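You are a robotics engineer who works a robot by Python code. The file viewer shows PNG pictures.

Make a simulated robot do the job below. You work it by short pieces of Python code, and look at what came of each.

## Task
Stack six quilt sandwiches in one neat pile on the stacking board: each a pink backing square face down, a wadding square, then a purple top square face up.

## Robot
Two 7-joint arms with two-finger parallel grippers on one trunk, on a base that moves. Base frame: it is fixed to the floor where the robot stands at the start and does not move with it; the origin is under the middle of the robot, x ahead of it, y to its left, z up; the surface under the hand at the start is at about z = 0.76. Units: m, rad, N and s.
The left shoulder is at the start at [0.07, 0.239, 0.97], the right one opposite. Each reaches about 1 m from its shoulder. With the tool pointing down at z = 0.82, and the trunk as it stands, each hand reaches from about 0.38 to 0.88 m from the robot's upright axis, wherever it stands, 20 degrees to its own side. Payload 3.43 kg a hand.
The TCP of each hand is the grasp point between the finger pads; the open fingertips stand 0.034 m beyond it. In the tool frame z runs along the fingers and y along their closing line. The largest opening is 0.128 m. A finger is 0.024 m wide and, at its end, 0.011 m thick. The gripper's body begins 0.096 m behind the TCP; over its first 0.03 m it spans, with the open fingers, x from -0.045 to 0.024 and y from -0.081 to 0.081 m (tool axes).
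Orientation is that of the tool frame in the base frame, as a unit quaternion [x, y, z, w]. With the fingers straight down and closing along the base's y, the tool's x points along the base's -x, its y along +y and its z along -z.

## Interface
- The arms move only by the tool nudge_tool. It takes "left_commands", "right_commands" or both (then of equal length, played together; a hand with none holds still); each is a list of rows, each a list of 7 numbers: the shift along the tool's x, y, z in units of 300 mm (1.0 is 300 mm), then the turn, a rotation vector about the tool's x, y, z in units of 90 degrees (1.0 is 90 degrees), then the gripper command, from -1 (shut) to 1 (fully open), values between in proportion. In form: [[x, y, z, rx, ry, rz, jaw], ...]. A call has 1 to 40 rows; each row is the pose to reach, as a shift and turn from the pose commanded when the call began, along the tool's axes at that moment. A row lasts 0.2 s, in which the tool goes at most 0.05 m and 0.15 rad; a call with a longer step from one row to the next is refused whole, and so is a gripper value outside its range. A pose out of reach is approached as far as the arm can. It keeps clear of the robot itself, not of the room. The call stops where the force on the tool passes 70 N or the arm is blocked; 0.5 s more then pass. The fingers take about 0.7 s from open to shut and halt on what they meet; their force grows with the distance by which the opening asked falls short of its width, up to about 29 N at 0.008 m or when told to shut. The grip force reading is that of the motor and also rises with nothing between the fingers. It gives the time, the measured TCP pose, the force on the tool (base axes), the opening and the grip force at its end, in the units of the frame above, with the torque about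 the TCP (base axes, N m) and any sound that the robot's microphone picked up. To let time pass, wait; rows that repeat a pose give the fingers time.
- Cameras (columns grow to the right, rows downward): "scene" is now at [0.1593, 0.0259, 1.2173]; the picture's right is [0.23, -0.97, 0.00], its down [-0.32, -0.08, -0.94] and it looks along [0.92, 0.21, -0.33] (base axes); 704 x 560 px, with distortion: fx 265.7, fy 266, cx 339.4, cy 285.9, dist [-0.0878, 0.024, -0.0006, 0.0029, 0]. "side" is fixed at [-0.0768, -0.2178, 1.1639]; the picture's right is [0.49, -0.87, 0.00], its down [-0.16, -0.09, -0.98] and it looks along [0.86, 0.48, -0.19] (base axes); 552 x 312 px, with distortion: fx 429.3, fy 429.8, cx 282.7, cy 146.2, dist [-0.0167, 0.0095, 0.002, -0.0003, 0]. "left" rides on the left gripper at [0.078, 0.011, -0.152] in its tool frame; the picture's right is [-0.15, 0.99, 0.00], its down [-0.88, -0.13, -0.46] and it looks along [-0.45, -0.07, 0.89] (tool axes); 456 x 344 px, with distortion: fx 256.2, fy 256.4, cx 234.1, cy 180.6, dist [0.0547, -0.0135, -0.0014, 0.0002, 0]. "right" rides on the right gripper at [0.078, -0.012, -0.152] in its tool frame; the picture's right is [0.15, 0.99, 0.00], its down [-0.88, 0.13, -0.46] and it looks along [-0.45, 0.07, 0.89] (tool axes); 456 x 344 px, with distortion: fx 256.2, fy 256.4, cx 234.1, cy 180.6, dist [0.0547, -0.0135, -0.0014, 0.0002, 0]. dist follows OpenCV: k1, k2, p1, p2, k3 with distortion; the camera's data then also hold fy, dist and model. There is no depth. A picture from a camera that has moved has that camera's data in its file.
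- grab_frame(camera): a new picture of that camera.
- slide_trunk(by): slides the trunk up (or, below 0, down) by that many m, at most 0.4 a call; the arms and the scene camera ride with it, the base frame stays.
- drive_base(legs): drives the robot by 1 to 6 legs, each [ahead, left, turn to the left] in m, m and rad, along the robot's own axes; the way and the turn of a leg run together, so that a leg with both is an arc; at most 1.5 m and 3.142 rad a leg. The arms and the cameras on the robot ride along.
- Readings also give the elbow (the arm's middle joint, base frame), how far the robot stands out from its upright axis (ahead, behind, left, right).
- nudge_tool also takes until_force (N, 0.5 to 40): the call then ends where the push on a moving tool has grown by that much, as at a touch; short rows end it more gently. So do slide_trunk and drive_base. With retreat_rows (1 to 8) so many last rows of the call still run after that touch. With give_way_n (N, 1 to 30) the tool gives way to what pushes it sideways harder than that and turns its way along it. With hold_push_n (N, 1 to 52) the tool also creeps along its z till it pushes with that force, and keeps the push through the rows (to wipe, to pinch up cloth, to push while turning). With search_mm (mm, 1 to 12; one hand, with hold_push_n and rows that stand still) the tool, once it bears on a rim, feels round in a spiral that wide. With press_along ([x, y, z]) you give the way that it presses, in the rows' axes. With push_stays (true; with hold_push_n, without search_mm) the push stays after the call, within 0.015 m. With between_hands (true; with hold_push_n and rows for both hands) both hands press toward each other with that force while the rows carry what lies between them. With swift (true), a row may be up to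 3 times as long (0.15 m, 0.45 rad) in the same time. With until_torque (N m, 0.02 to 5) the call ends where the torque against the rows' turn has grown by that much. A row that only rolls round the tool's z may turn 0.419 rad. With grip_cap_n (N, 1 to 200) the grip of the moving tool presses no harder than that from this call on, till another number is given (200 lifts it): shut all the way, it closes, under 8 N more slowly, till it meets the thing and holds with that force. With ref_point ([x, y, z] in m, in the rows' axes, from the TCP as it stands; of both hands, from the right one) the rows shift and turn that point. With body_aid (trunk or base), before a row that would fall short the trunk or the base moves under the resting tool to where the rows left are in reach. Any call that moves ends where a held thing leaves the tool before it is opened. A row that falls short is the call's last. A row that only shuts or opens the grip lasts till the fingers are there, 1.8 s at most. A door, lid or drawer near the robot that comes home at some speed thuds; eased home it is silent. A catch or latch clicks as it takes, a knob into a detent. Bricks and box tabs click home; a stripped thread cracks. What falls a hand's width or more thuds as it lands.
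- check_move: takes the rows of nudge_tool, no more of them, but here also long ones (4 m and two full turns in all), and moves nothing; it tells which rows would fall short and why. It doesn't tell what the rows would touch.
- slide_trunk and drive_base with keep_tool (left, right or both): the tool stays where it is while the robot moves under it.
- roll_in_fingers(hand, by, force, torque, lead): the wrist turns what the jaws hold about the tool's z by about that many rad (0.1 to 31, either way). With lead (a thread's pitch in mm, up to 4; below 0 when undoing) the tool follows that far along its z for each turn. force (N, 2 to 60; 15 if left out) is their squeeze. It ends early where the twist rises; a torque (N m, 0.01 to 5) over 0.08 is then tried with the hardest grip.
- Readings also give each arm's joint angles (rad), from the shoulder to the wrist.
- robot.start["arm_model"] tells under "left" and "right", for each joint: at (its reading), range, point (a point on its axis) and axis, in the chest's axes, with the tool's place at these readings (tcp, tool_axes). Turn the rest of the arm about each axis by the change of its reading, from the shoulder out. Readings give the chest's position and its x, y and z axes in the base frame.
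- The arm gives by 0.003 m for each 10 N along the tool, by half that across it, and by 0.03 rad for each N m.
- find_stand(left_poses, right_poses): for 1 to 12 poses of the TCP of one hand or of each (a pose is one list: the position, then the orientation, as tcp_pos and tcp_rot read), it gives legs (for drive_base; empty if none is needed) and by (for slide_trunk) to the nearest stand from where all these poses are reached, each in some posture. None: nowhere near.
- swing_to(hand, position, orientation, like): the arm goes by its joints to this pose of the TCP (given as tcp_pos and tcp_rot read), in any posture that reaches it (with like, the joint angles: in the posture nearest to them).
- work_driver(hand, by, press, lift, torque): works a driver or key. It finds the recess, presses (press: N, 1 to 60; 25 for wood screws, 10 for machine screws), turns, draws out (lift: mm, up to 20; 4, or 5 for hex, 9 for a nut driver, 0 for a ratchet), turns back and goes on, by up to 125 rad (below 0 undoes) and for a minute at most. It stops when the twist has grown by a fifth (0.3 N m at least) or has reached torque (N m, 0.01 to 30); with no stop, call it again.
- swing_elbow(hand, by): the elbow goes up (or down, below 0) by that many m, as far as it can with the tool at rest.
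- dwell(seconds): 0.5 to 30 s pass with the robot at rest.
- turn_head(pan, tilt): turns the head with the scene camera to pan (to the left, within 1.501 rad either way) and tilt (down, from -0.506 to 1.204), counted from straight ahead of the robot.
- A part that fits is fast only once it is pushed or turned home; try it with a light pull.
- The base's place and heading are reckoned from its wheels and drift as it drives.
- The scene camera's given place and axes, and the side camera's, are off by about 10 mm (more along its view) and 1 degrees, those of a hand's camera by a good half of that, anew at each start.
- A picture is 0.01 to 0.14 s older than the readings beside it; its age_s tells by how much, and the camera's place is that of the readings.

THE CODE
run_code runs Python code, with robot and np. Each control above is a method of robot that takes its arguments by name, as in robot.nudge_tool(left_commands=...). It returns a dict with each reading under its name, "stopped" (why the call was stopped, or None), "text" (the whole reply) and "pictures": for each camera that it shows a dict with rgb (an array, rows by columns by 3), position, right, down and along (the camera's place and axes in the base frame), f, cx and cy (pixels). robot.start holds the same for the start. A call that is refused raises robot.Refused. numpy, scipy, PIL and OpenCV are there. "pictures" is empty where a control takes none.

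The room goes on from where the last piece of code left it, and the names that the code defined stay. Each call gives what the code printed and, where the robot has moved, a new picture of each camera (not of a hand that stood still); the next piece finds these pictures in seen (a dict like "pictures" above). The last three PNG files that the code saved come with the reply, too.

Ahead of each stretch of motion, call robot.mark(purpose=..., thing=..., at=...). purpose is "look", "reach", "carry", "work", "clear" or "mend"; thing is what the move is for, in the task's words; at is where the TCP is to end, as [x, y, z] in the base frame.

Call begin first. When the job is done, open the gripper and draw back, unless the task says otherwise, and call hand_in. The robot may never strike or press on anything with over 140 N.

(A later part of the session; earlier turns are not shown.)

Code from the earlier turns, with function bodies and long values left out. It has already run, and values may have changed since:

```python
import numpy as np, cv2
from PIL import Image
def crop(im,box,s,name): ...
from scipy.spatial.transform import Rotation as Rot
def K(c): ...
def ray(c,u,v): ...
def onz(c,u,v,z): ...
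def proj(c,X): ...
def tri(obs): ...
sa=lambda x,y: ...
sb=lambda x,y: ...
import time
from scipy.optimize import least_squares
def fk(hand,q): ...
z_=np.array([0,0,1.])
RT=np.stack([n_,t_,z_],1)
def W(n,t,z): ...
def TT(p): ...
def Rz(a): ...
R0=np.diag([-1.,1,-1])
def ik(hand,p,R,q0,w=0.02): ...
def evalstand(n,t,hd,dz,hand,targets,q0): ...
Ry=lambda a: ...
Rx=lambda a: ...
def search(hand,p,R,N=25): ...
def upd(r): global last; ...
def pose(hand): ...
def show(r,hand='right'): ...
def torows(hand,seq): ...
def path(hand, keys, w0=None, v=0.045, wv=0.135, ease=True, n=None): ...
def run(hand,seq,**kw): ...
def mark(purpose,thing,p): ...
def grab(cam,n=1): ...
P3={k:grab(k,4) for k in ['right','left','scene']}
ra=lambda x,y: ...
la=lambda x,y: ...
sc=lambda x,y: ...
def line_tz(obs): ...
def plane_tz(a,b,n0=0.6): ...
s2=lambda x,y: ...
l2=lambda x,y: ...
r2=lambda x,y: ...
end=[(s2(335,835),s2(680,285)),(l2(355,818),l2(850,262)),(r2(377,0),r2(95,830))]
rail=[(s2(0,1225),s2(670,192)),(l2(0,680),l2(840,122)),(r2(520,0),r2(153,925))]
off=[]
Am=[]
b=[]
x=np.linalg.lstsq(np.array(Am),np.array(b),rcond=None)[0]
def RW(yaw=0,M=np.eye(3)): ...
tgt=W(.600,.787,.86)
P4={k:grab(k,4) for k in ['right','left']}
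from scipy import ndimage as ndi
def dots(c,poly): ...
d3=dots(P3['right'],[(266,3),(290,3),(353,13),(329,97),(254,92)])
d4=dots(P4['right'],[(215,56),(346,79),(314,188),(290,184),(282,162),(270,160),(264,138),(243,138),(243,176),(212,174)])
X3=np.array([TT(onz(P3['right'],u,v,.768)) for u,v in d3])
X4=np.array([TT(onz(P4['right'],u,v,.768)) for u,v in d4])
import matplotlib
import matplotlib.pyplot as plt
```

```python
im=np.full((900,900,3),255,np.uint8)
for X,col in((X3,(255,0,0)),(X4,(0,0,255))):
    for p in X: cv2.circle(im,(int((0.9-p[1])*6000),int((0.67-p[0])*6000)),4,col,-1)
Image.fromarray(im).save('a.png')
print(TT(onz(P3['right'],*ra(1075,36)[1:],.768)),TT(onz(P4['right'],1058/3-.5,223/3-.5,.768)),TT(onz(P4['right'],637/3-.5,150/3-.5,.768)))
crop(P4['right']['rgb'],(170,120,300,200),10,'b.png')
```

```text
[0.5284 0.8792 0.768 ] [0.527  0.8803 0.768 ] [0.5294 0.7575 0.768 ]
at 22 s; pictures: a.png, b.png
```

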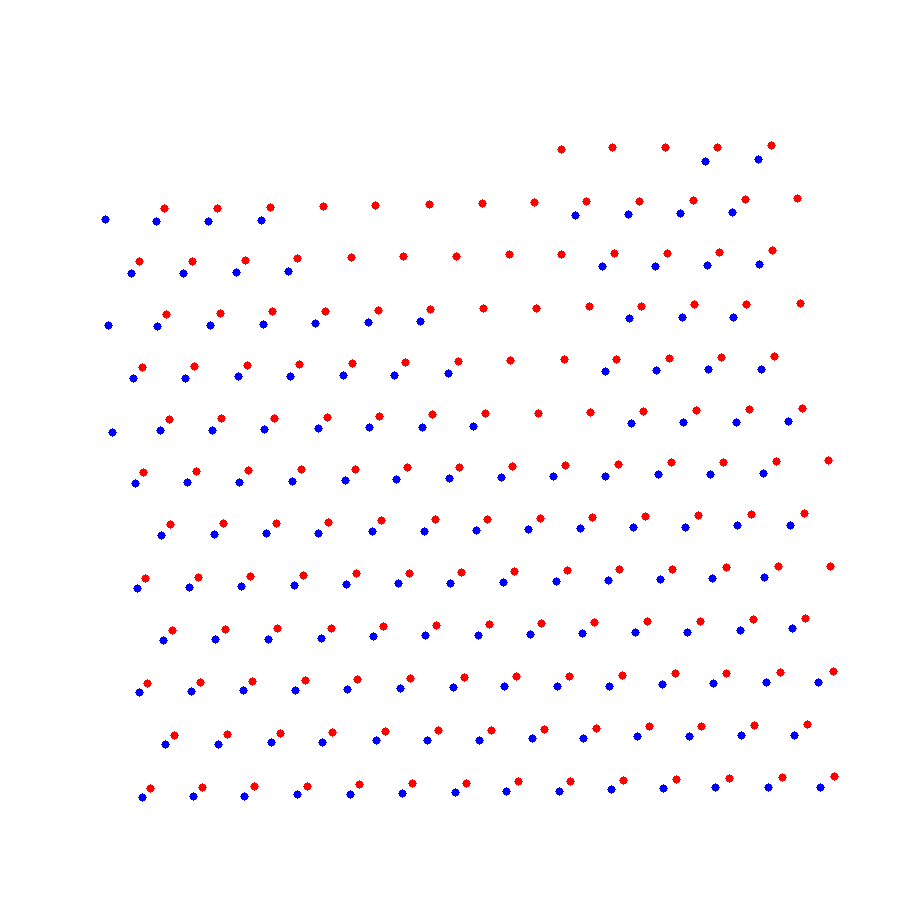

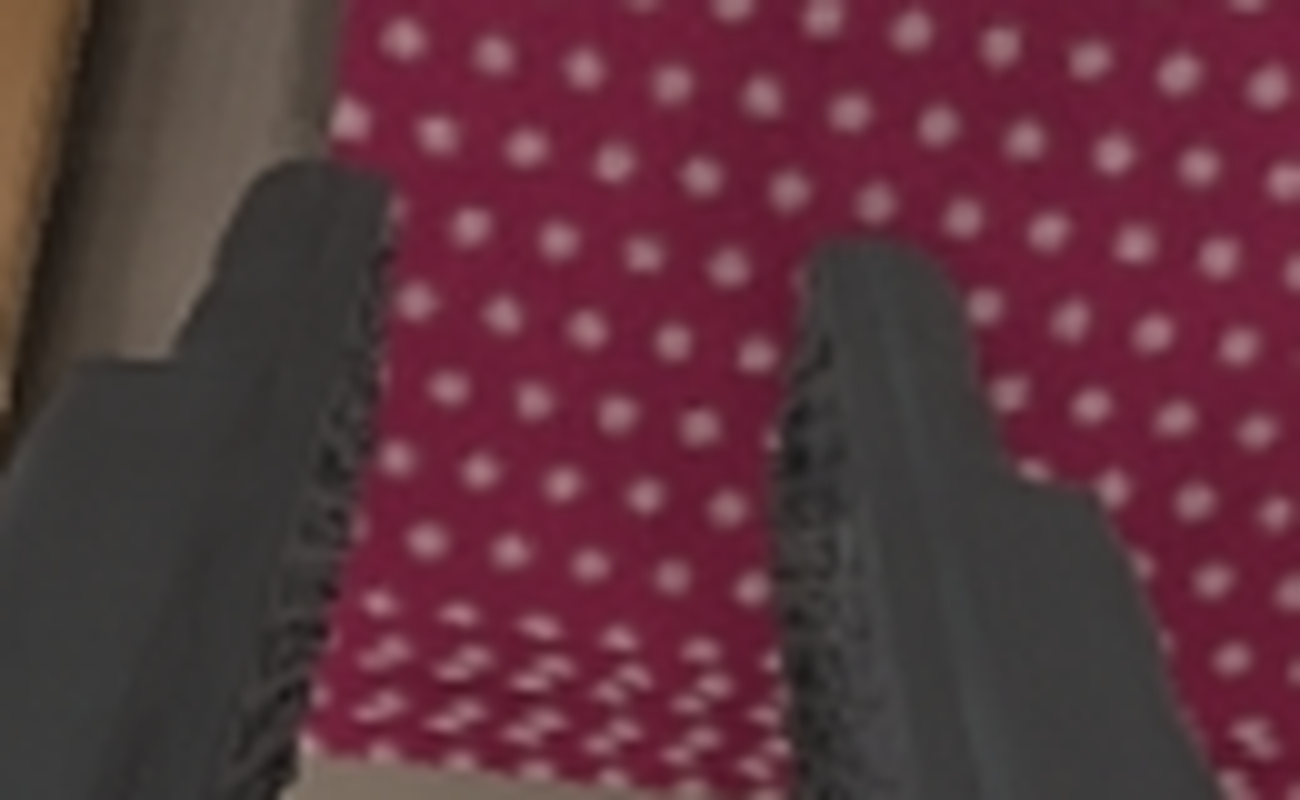

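```python
def corr(c,x):
    M=np.stack([c['right'],c['down'],c['along']],1);U,_,V=np.linalg.svd(M);M=U@V
    M2=M@Rot.from_rotvec(x[:3]).as_matrix();c2=dict(c)
    c2.update(position=np.array(c['position'])+M@x[3:6],right=M2[:,0],down=M2[:,1],along=M2[:,2]);return c2
def latidx(X,o,a,ang):
    Y=(X[:,:2]-o)@Rz(ang)[:2,:2]/a
    i=np.round(Y[:,0]);j=np.round(Y[:,1]-0.5*(i%2))+0.5*(i%2);return np.stack([i,j],1),np.abs(Y-np.stack([i,j],1)).max(1)
o3=X3[np.argmin(np.linalg.norm(X3[:,:2]-[.583,.817],axis=1)),:2];o4=X4[np.argmin(np.linalg.norm(X4[:,:2]-o3,axis=1)),:2]
I3,e3=latidx(X3,o3,.00878,1);I4,e4=latidx(X4,o4,.00872,1);print(e3.max(),e4.max())
p4,R4=pose('right')
tips=[((1,-1,.060),(190.2,135.2)),((1,1,.060),(268.8,145.9)),((-1,1,.060),(263.8,169.5)),((-1,-1,.060),(189.5,161.6)),((1,-1,.0317),(170+39.0-.5,120+17.8-.5)),((1,1,.0317),(170+80.8-.5,120+24.4-.5))]
def res(x):
    out=[]
    for c,d,I in((P3['right'],d3,I3),(P4['right'],d4,I4)):
        Y=(I*x[10])@Rz(x[9])[:2,:2].T+x[6:8];X=np.c_[Y,np.full(len(Y),x[8])]@RT.T
        out.append(((proj(corr(c,x),X)-d)/0.5).ravel())
    c=corr(P4['right'],x)
    for (sx,sy,w),uv in tips: out.append((proj(c,p4+R4@[sx*x[11],sy*w/2,.034])[0]-uv)/0.7)
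    out.append(x[:3]/0.01);out.append(x[3:6]/0.006)
    return np.concatenate(out)
f=least_squares(res,np.r_[np.zeros(6),o3,.768,1,.0087,.011]);xr=f.x.copy()
print(xr,np.sqrt(np.diag(np.linalg.inv(f.jac.T@f.jac))));print(f.fun[:-18].std(),f.fun[-18:])
CAL={'right':xr[:6]}
c=corr(P4['right'],xr)
for nm,(u,v) in dict(NL=(1058,223),NR=(637,150),FLb=(922,620),bNL=(568,200)).items(): print(nm,TT(onz(c,u/3-.5,v/3-.5,xr[8])))
print(TT(tri([(c,565/3-.5,200/3-.5),(corr(P3['right'],xr),*ra(632,32)[1:])])[0]))
```

```text
0.03239046591742589 0.06563113503315954
[ 0.006  -0.0039  0.0153  0.0034  0.0046  0.003   0.5869  0.8257  0.7609  0.049   0.0089  0.0104] [0.0019 0.0039 0.0034 0.0007 0.0005 0.0016 0.0007 0.0003 0.0017 0.2748 0.     0.0003]
0.16434306232553525 [ 0.2245  0.434  -0.2368 -0.4256 -0.2372  0.9058 -0.805  -0.907   0.8763  0.9511  0.1849 -0.864   0.5969 -0.3939  1.5283  0.5586  0.7643  0.5056]
NL [0.5319 0.888  0.7609]
NR [0.5324 0.7618 0.7609]
FLb [0.6729 0.889  0.7609]
bNL [0.5486 0.7433 0.7609]
[0.5492 0.7423 0.7583]
at 22 s; pictures: none, as the robot has not moved
```

```python
tgt=W(.596,.786,.801)
mark('reach','pink backing square',W(.596,.786,.795))
r=run('right',path('right',[(tgt,RW(0),0.032)],w0=.032))
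p,R=pose('right')
seq=[(p-z_*0.0007*(i+1),R,.032) for i in range(22)]
r=run('right',seq,until_force=1.5);print(r['text'][:400])
P5={k:grab(k,3) for k in ['right','left']}
crop(P5['left']['rgb'],(110,40,330,180),6,'a.png')
crop(P5['right']['rgb'],(140,60,340,240),6,'b.png')
```

```text
right t=23.1 ntz [0.5956 0.7867 0.8027] rot [-0.1  0.1  0.2] F [-0.4  0.7 -0.7] w 0.0317 gf 0.1 elb [0.76 0.49 1.1 ] q [ 1.28  0.61 -1.68  1.96 -1.89  1.42 -0.97] stop None
right t=24.8 ntz [0.5955 0.7866 0.8014] rot [-0.1  0.1  0.2] F [ 0.2 -0.2 -0.1] w 0.0317 gf 0.0 elb [0.76 0.5  1.1 ] q [ 1.28  0.61 -1.68  1.95 -1.9   1.41 -0.97] stop stopped in row 6 (right hand): the force on the tool changed by as much as was asked; the commanded pose now lies on the row's line, as far along as the tool got
time_s: 24.8
left_tcp_pos: [0.7394, 0.4435, 0.8301]
left_tcp_rot: [0.759, -0.111, 0.59, 0.254]
left_force: [-0.3, 0.1, -0.7]
left_torque: [0.03, 0.0, 0.0]
left_width: 0.1279
left_gripper_force: 0.0
left_joint angles: [-0.304, 0.466, -0.744, 2.334, -0.101, -0.407, -2.665]
left_elbow: [0.2664, 0.764, 0.8297]
right_tcp_pos: [0.9219, 0.3515, 0.8014]
right_tcp_rot: [0.274, 0.962, -0.001, -0.001]
right_
at 25 s; pictures: scene, right, side, a.png, b.png
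```

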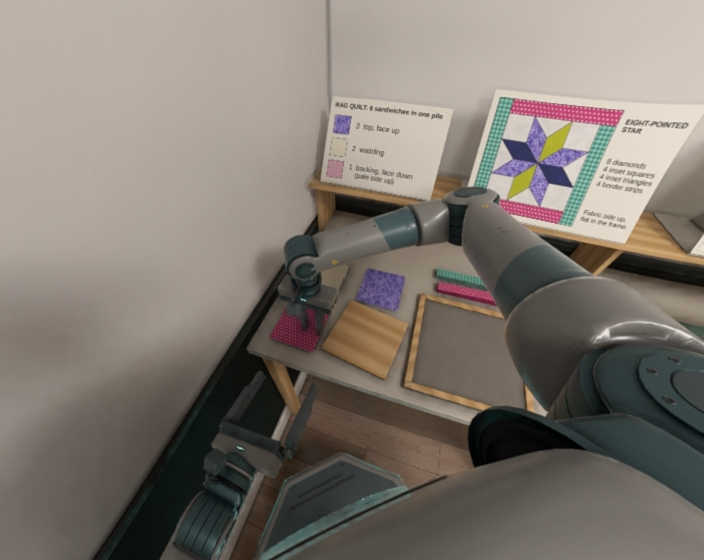

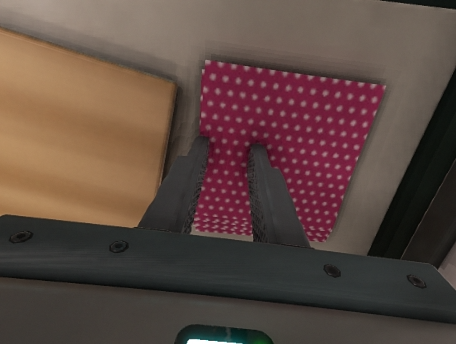

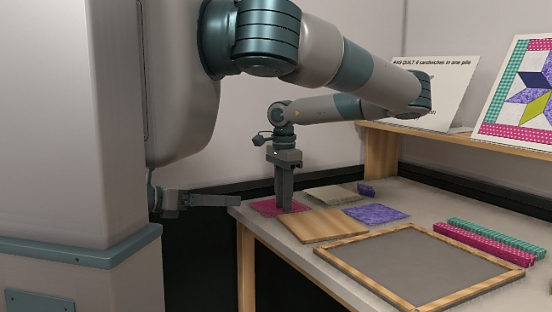

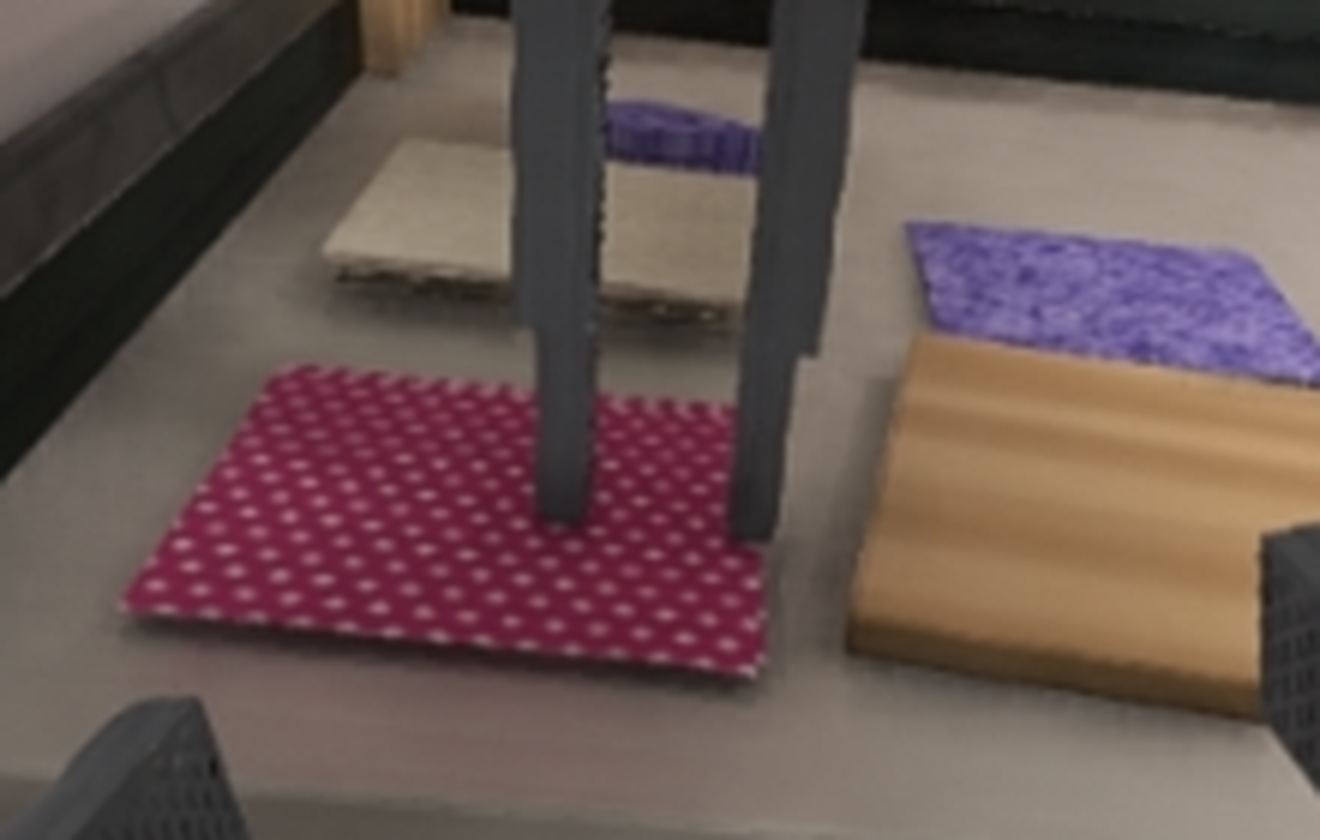

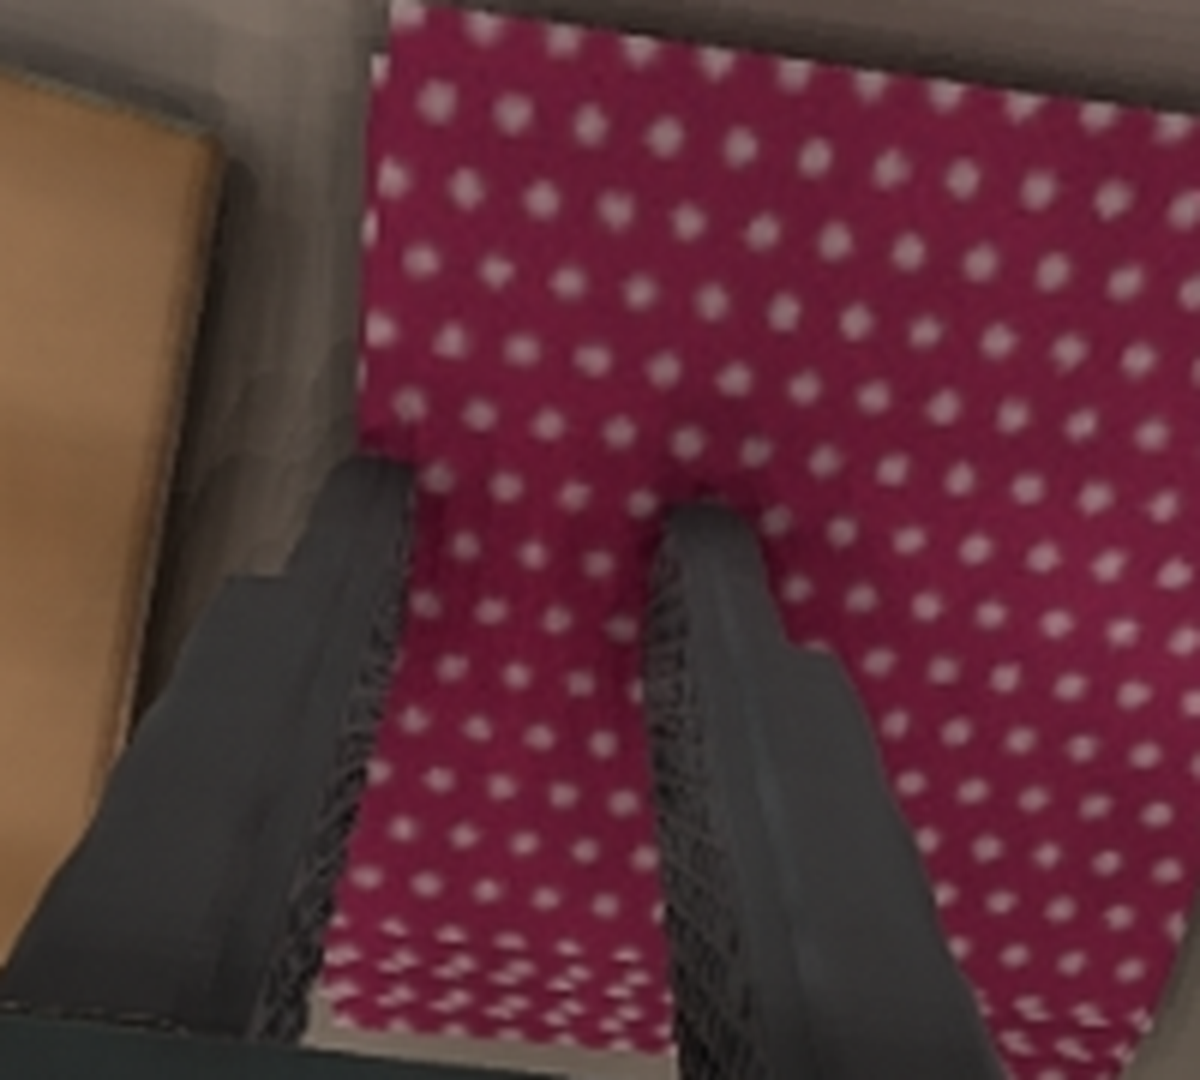

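```python
d5=dots(P5['right'],[(210,72),(378,95),(332,210),(305,205),(284,162),(272,160),(266,138),(243,138),(243,207),(204,205),(212,135)])
c=corr(P5['right'],xr);X5=np.array([TT(onz(c,u,v,xr[8])) for u,v in d5]);I5,e5=latidx(X5,xr[6:8],xr[10],xr[9]);print(e5.max(),len(d5))
ok=e5<.2;d5=d5[ok];I5=I5[ok]
def res(x):
    out=[]
    for c,d,I in((P3['right'],d3,I3),(P4['right'],d4,I4),(P5['right'],d5,I5)):
        Y=(I*x[10])@Rz(x[9])[:2,:2].T+x[6:8];X=np.c_[Y,np.full(len(Y),x[8])]@RT.T
        out.append(((proj(corr(c,x),X)-d)/0.5).ravel())
    c=corr(P4['right'],x)
    for (sx,sy,w),uv in tips: out.append((proj(c,p4+R4@[sx*x[11],sy*w/2,.034])[0]-uv)/0.7)
    out.append(x[:3]/0.01);out.append(x[3:6]/0.006)
    return np.concatenate(out)
f=least_squares(res,xr);print(f.x.round(5),np.sqrt(np.diag(np.linalg.inv(f.jac.T@f.jac))));print(f.fun[:-18].std(),f.fun[-18:]);print('%.5f'%f.x[10])
```

```text
0.16714965127499415 125
[ 0.0149 -0.0254  0.0344  0.0073  0.0065  0.0041  0.5879  0.8257  0.7582 -1.4699  0.009   0.0103] [0.0009 0.0016 0.0017 0.0003 0.0004 0.0016 0.0006 0.0002 0.0016 0.1286 0.     0.0003]
0.324884904373014 [-0.6336  1.5618 -0.4083 -1.7538  0.6099 -0.1899 -0.6505  0.0979  0.0425  1.4758 -0.2844 -1.6349  1.4941 -2.5414  3.4421  1.2087  1.0847  0.6896]
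0.00897
at 25 s; pictures: none, as the robot has not moved
```

```python
p,R=pose('right')
seq=[(p-z_*0.0007*(i+1),R,.032) for i in range(22)]
r=run('right',seq,until_force=2.5)
P5={k:grab(k,3) for k in ['right','left']}
crop(P5['left']['rgb'],(110,40,330,180),6,'a.png')
crop(P5['right']['rgb'],(140,60,340,240),6,'b.png')
```

```text
right t=26.4 ntz [0.5956 0.7863 0.801 ] rot [-0.1  0.1  0.2] F [ 1.9 -0.9  1.4] w 0.0317 gf 0.1 elb [0.76 0.5  1.1 ] q [ 1.28  0.61 -1.68  1.95 -1.9   1.41 -0.97] stop stopped in row 6 (right hand): the force on the tool changed by as much as was asked; the commanded pose now lies on the row's line, as far along as the tool got
at 26 s; pictures: scene, side, a.png, b.png
```

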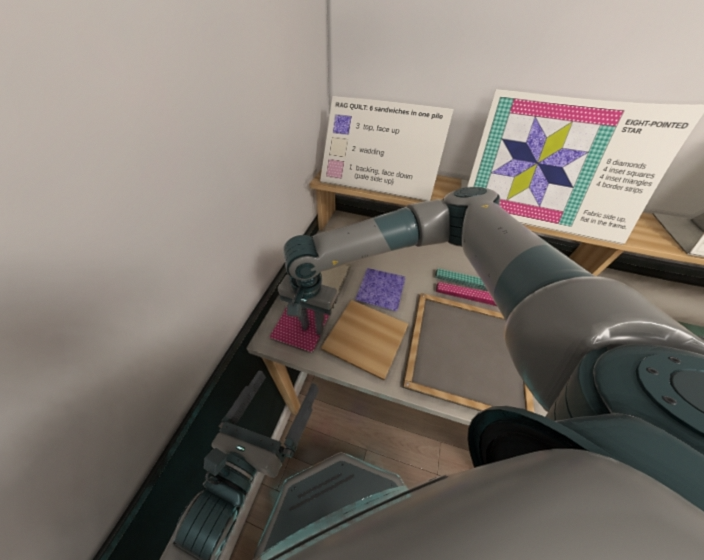

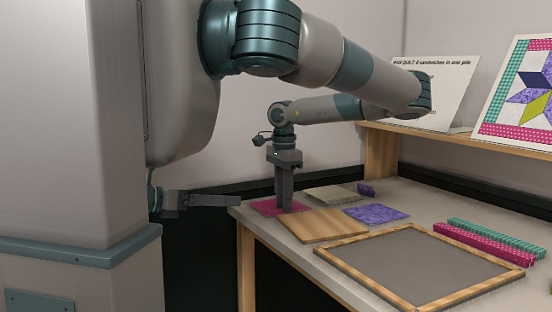

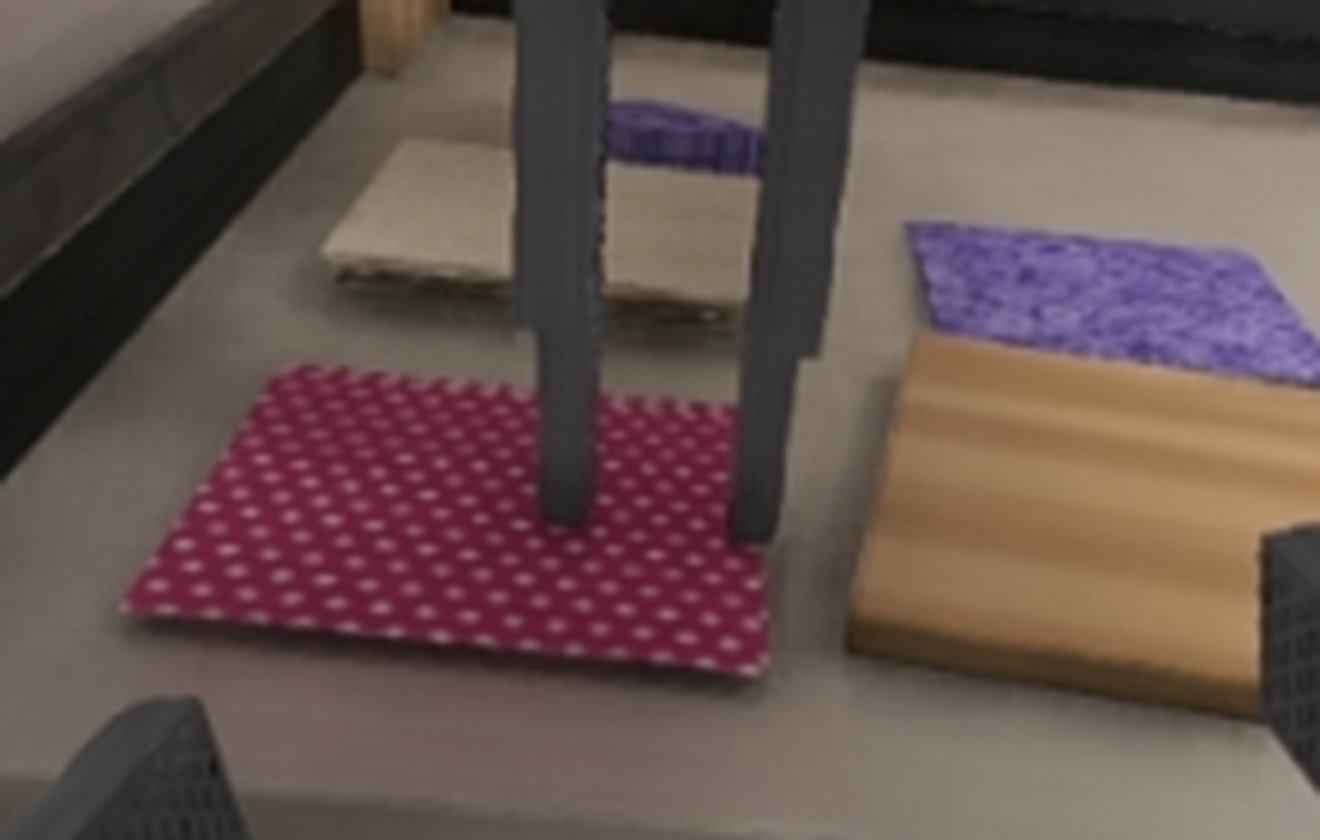

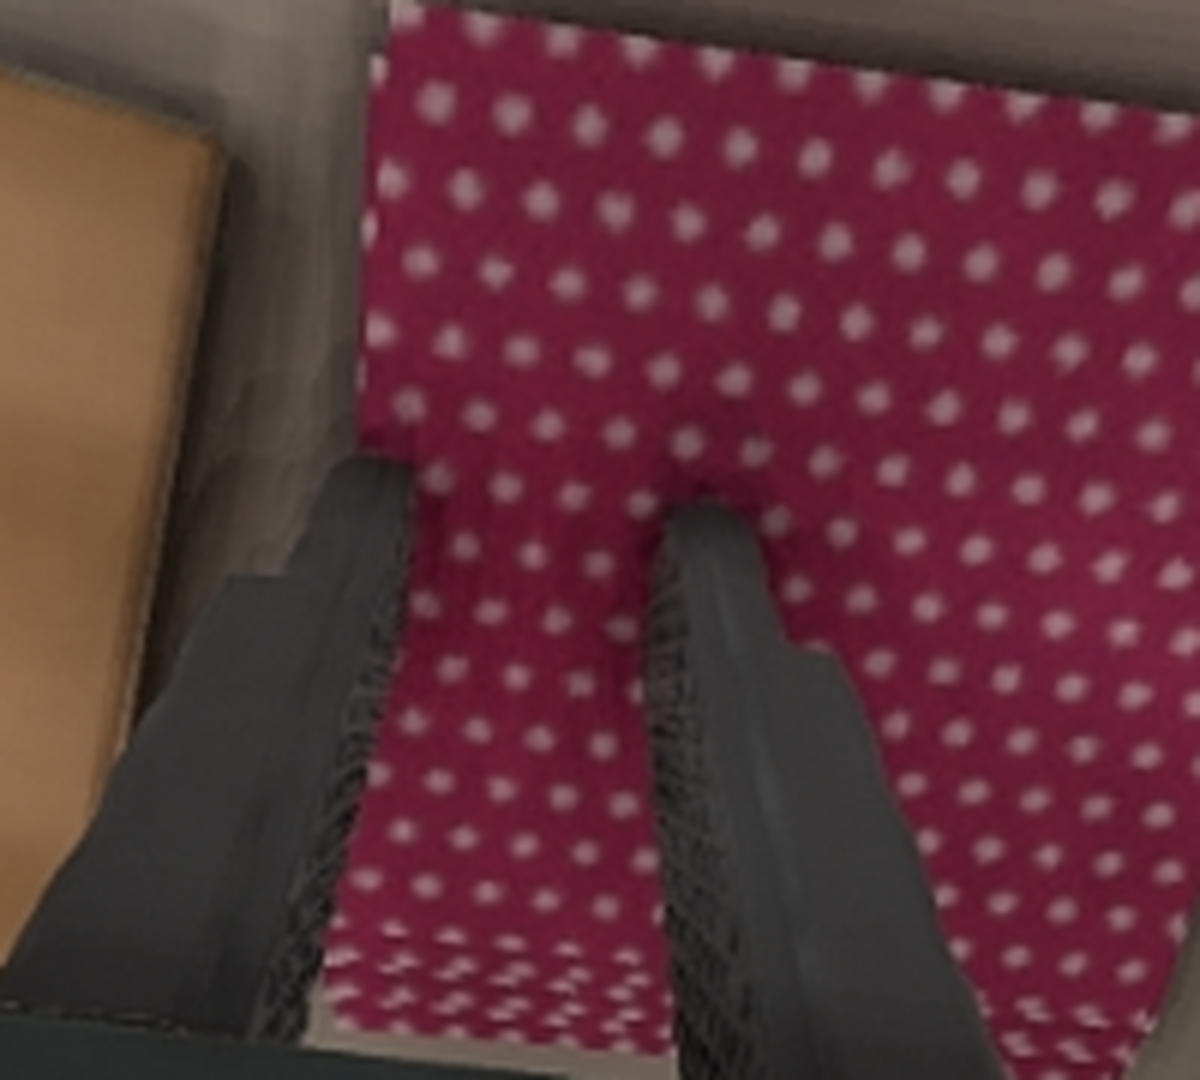

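```python
def look(tag=None,lb=(90,20,380,200),rb=(110,30,400,250)):
    global Q
    Q={k:grab(k,2) for k in ['right','left']}
    crop(Q['left']['rgb'],lb,4,'a.png');crop(Q['right']['rgb'],rb,4,'b.png')
p,R=pose('right')
mark('work','pink backing square',p)
seq=[(p,R,w) for w in (.032,.032,.02,.008,0,0)]
r=run('right',seq,hold_push_n=2.5);print(r['text'][-700:])
look()
```

```text
right t=33.2 ntz [0.5953 0.7861 0.7995] rot [-0.1  0.2  0.2] F [-0.1 -0.6  2.3] w 0.0017 gf 0.3 elb [0.76 0.5  1.1 ] q [ 1.28  0.61 -1.68  1.95 -1.9   1.41 -0.97] stop None

right_tcp_pos: [0.9214, 0.3512, 0.7995]
right_tcp_rot: [0.274, 0.962, 0.0, -0.002]
right_force: [-0.4, -0.5, 2.3]
right_mean force: [-0.31, 0.19, 2.36]
right_torque: [-0.01, 0.01, -0.01]
right_width: 0.0017
right_gripper_force: 0.3
right_joint angles: [1.278, 0.609, -1.677, 1.95, -1.899, 1.41, -0.974]
right_elbow: [0.9061, 0.0205, 1.1014]
right joints allow a turn about the tool's z of: [4.189, -2.094]
trunk travel left (down, up): [-0.692, 0.248]
robot x, y, heading: [0.3844, 0.3663, 0.235]
stands out: [0.581, 0.299, 0.495, 0.529]
chest position: [0.3892, 0.3673, 1.211]
chest axes: [[0.9726, 0.2326, -0.0022], [-0.2326, 0.9726, 0.0001], [0.0022, 0.0004, 1.0]]
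head pan, tilt: [-0.452, 0.848]
at 33 s; pictures: scene, right, side, a.png, b.png
```

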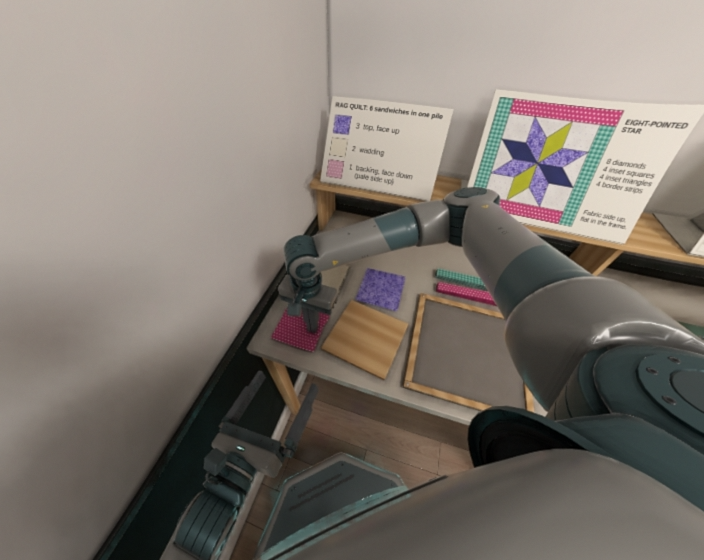

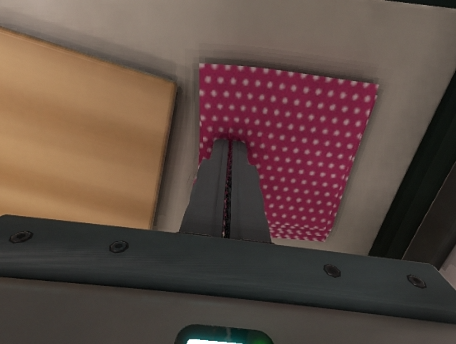

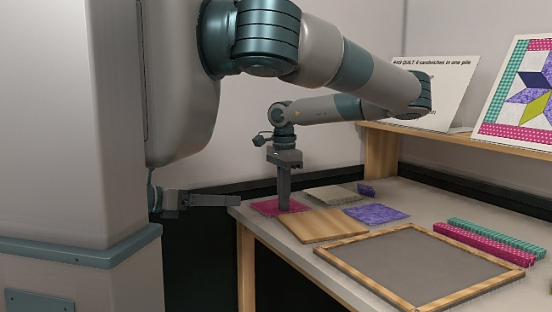

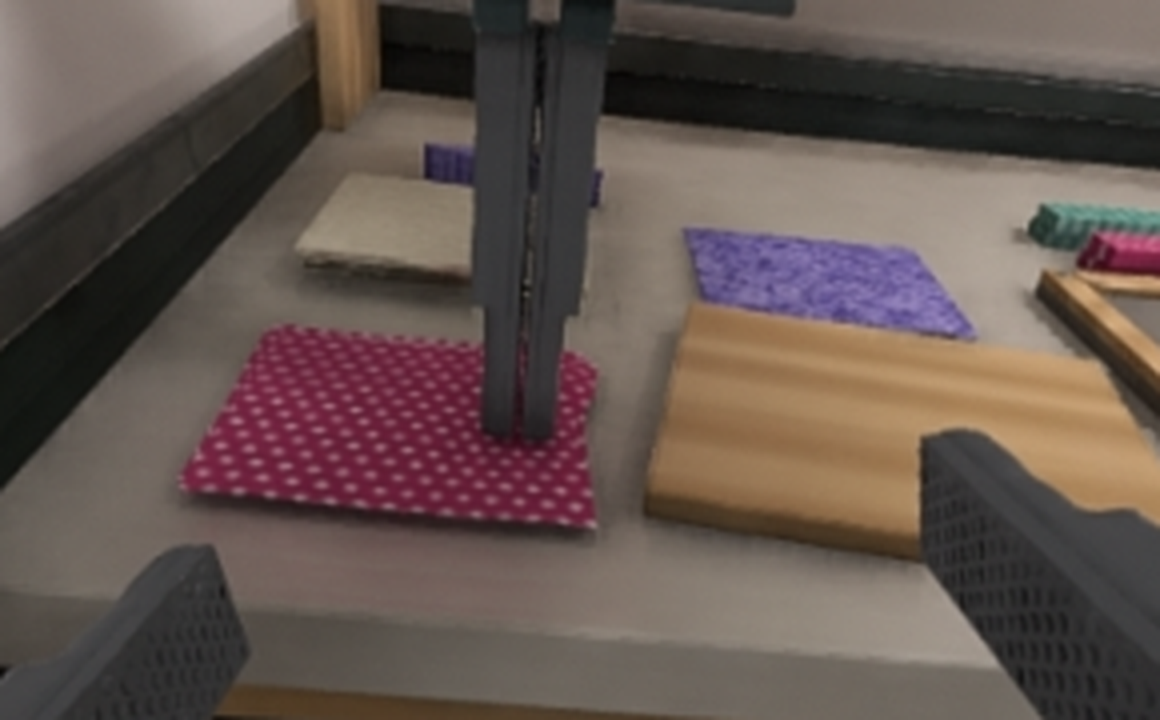

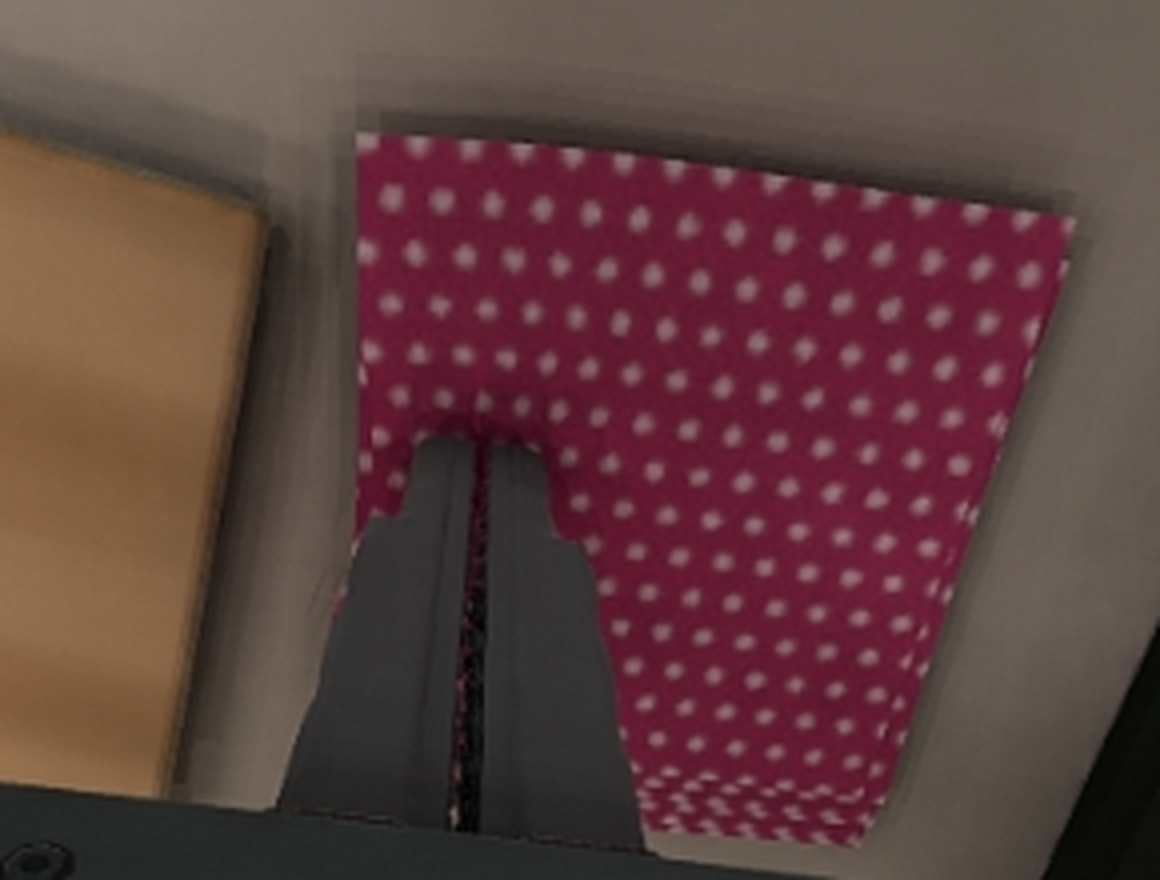

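```python
p,R=pose('right')
tgt=p+W(0,.008,.05)
mark('carry','pink backing square',tgt)
t0=time.time()
r=run('right',path('right',[(tgt,R,0)],w0=0,v=.02));print(time.time()-t0)
look()
```

```text
right t=34.5 ntz [0.5949 0.7941 0.8477] rot [-0.2  0.2  0.2] F [ 0.4 -0.5 -1.2] w 0.0 gf 22.6 elb [0.76 0.5  1.13] q [ 1.35  0.61 -1.63  1.98 -1.82  1.47 -0.96] stop None
7.762840747833252
at 35 s; pictures: scene, right, side, a.png, b.png
```

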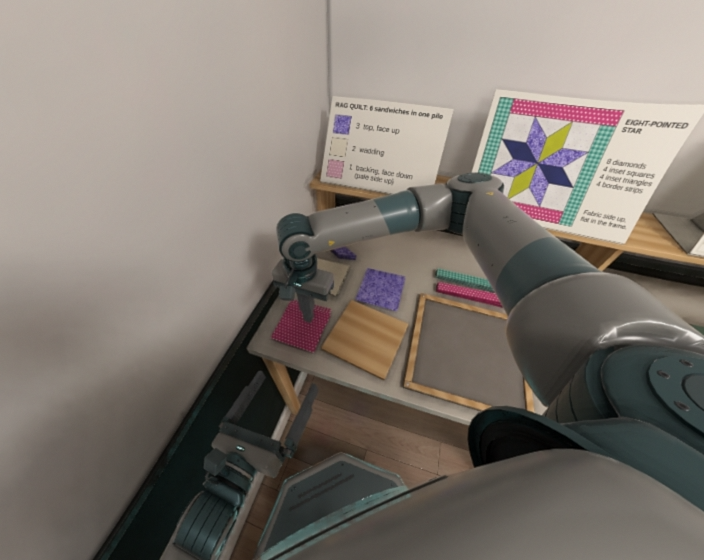

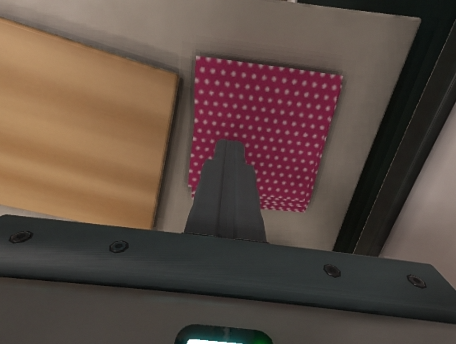

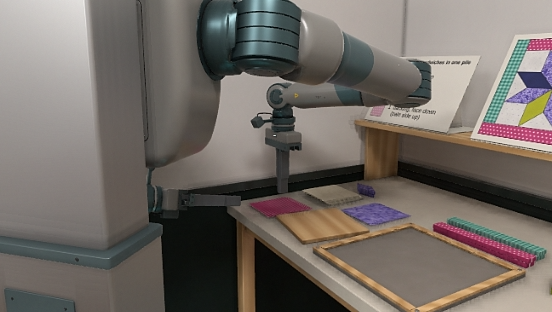

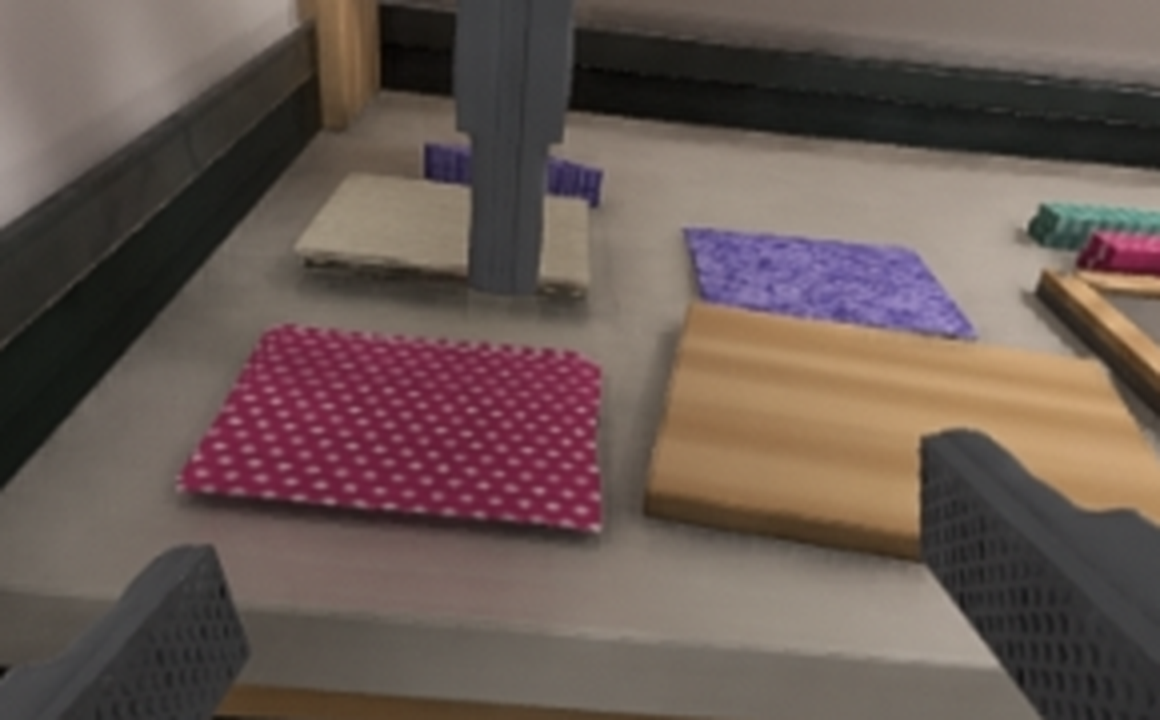

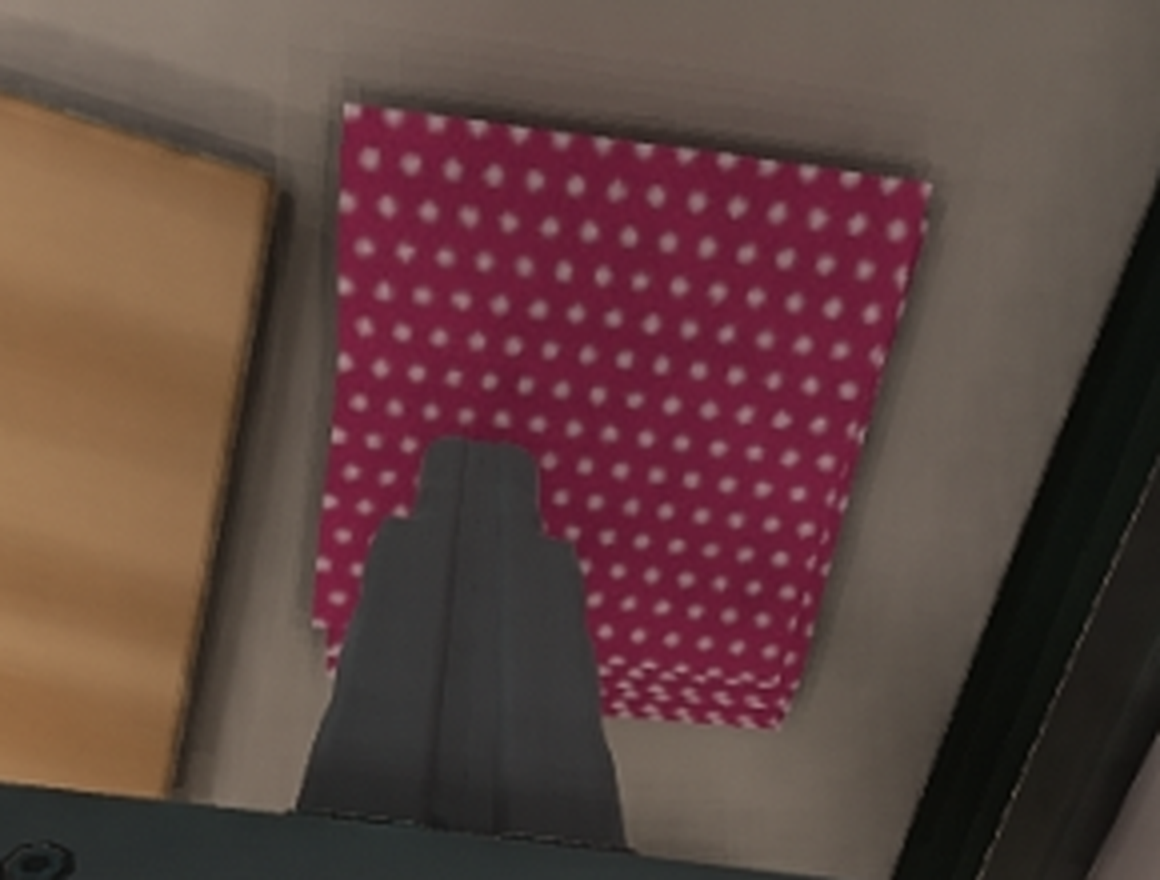

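```python
tgt=W(.596,.785,.8005)
mark('mend','pink backing square',tgt)
r=run('right',path('right',[(tgt,RW(0),0.038)],w0=0.02,v=.025))
p,R=pose('right')
seq=[(p,R,w) for w in (.038,0,0,0,0)]
r=run('right',seq,hold_push_n=3.5);print(r['text'][:300])
look()
```

```text
right t=35.7 ntz [0.5959 0.7852 0.8012] rot [-0.  -0.3 -0.2] F [-0.6  0.6  0.3] w 0.0379 gf 0.1 elb [0.76 0.49 1.1 ] q [ 1.27  0.61 -1.67  1.96 -1.91  1.42 -0.96] stop None
right t=41.6 ntz [0.5964 0.7842 0.7975] rot [ 0.  -0.1 -0.3] F [ 2.  -0.3  3.2] w 0.002 gf 8.4 elb [0.76 0.49 1.1 ] q [ 1.27  0.61 -1.67  1.96 -1.91  1.42 -0.96] stop None
time_s: 41.6
left_tcp_pos: [0.7392, 0.4434, 0.8303]
left_tcp_rot: [0.759, -0.111, 0.59, 0.254]
left_force: [-0.2, 0.1, -0.2]
left_mean force: [-0.01, -0.03, -0.08]
left_torque: [0.02, 0.01, -0.01]
left_width: 0.1279
left_gripper_force: 0.0
left_joint angles: [-0.304, 0.466, -0.744, 2.334, -0.101, -0
at 42 s; pictures: scene, right, side, a.png, b.png
```

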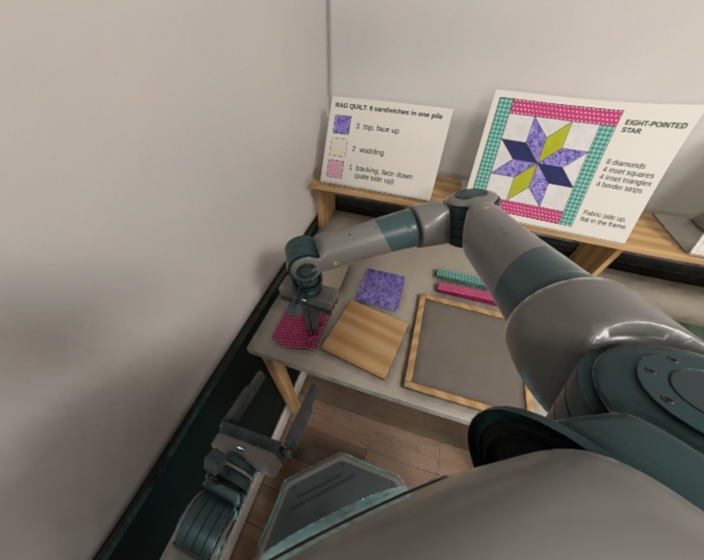

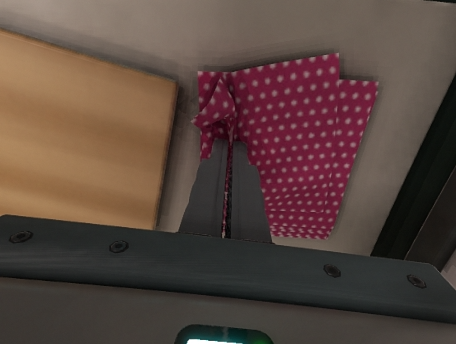

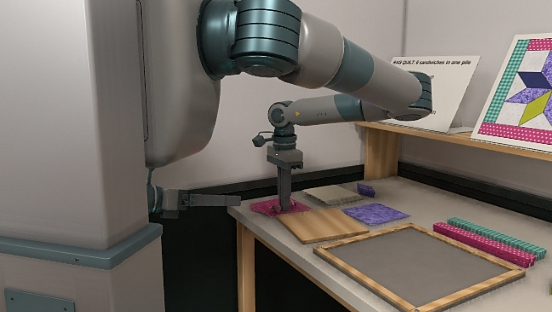

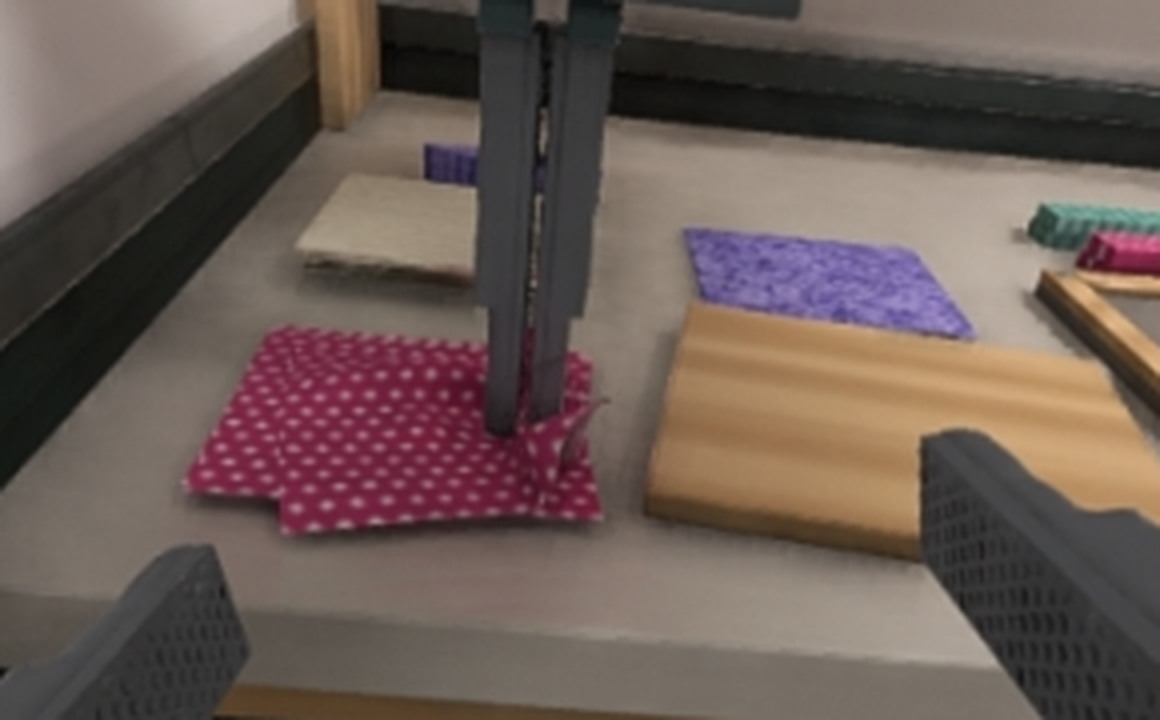

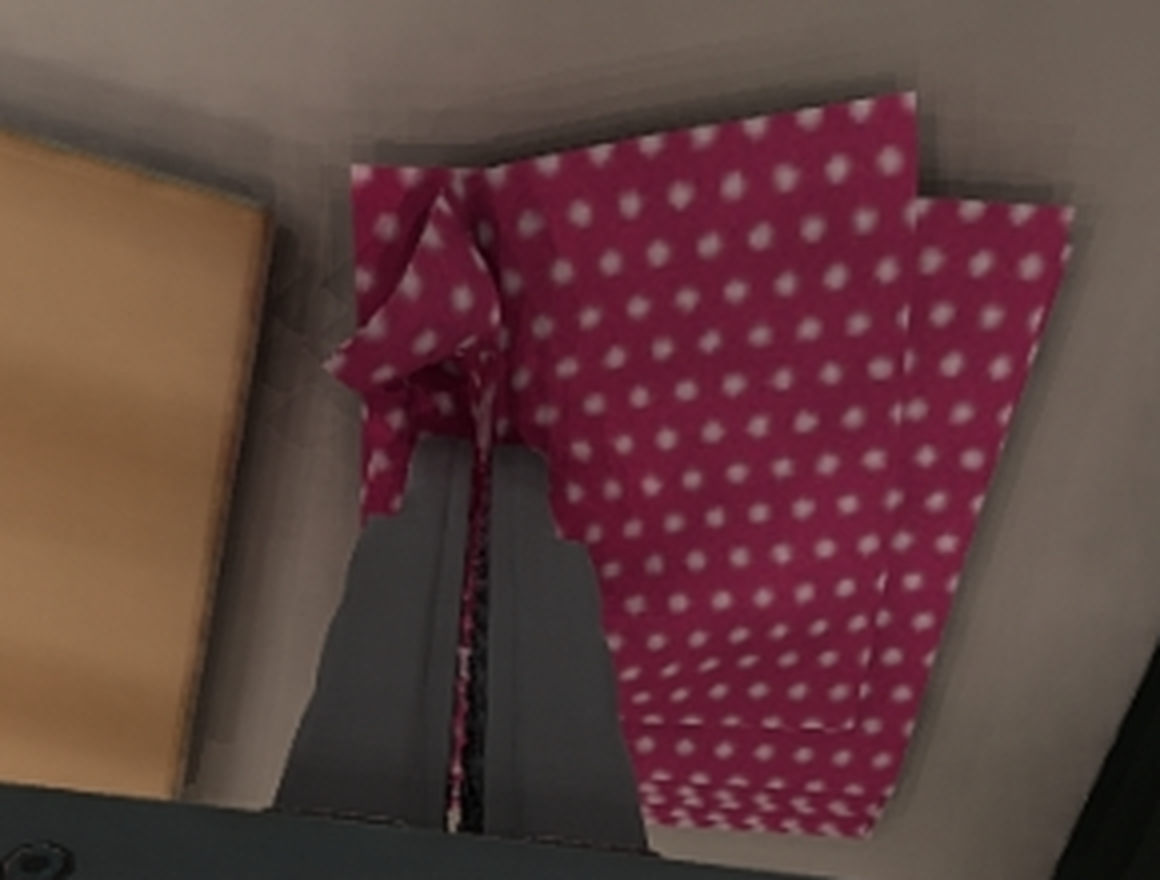

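```python
p,R=pose('right')
tgt=p+W(0,.010,.06)
mark('carry','pink backing square',tgt)
r=run('right',path('right',[(tgt,R,0)],w0=0,v=.02))
look()
```

```text
right t=43.2 ntz [0.5968 0.795  0.8587] rot [ 0.  -0.1 -0.2] F [-0.7 -0.3  0.4] w 0.002 gf 8.1 elb [0.76 0.5  1.13] q [ 1.35  0.61 -1.61  1.99 -1.81  1.49 -0.95] stop None
at 43 s; pictures: scene, right, side, a.png, b.png
```

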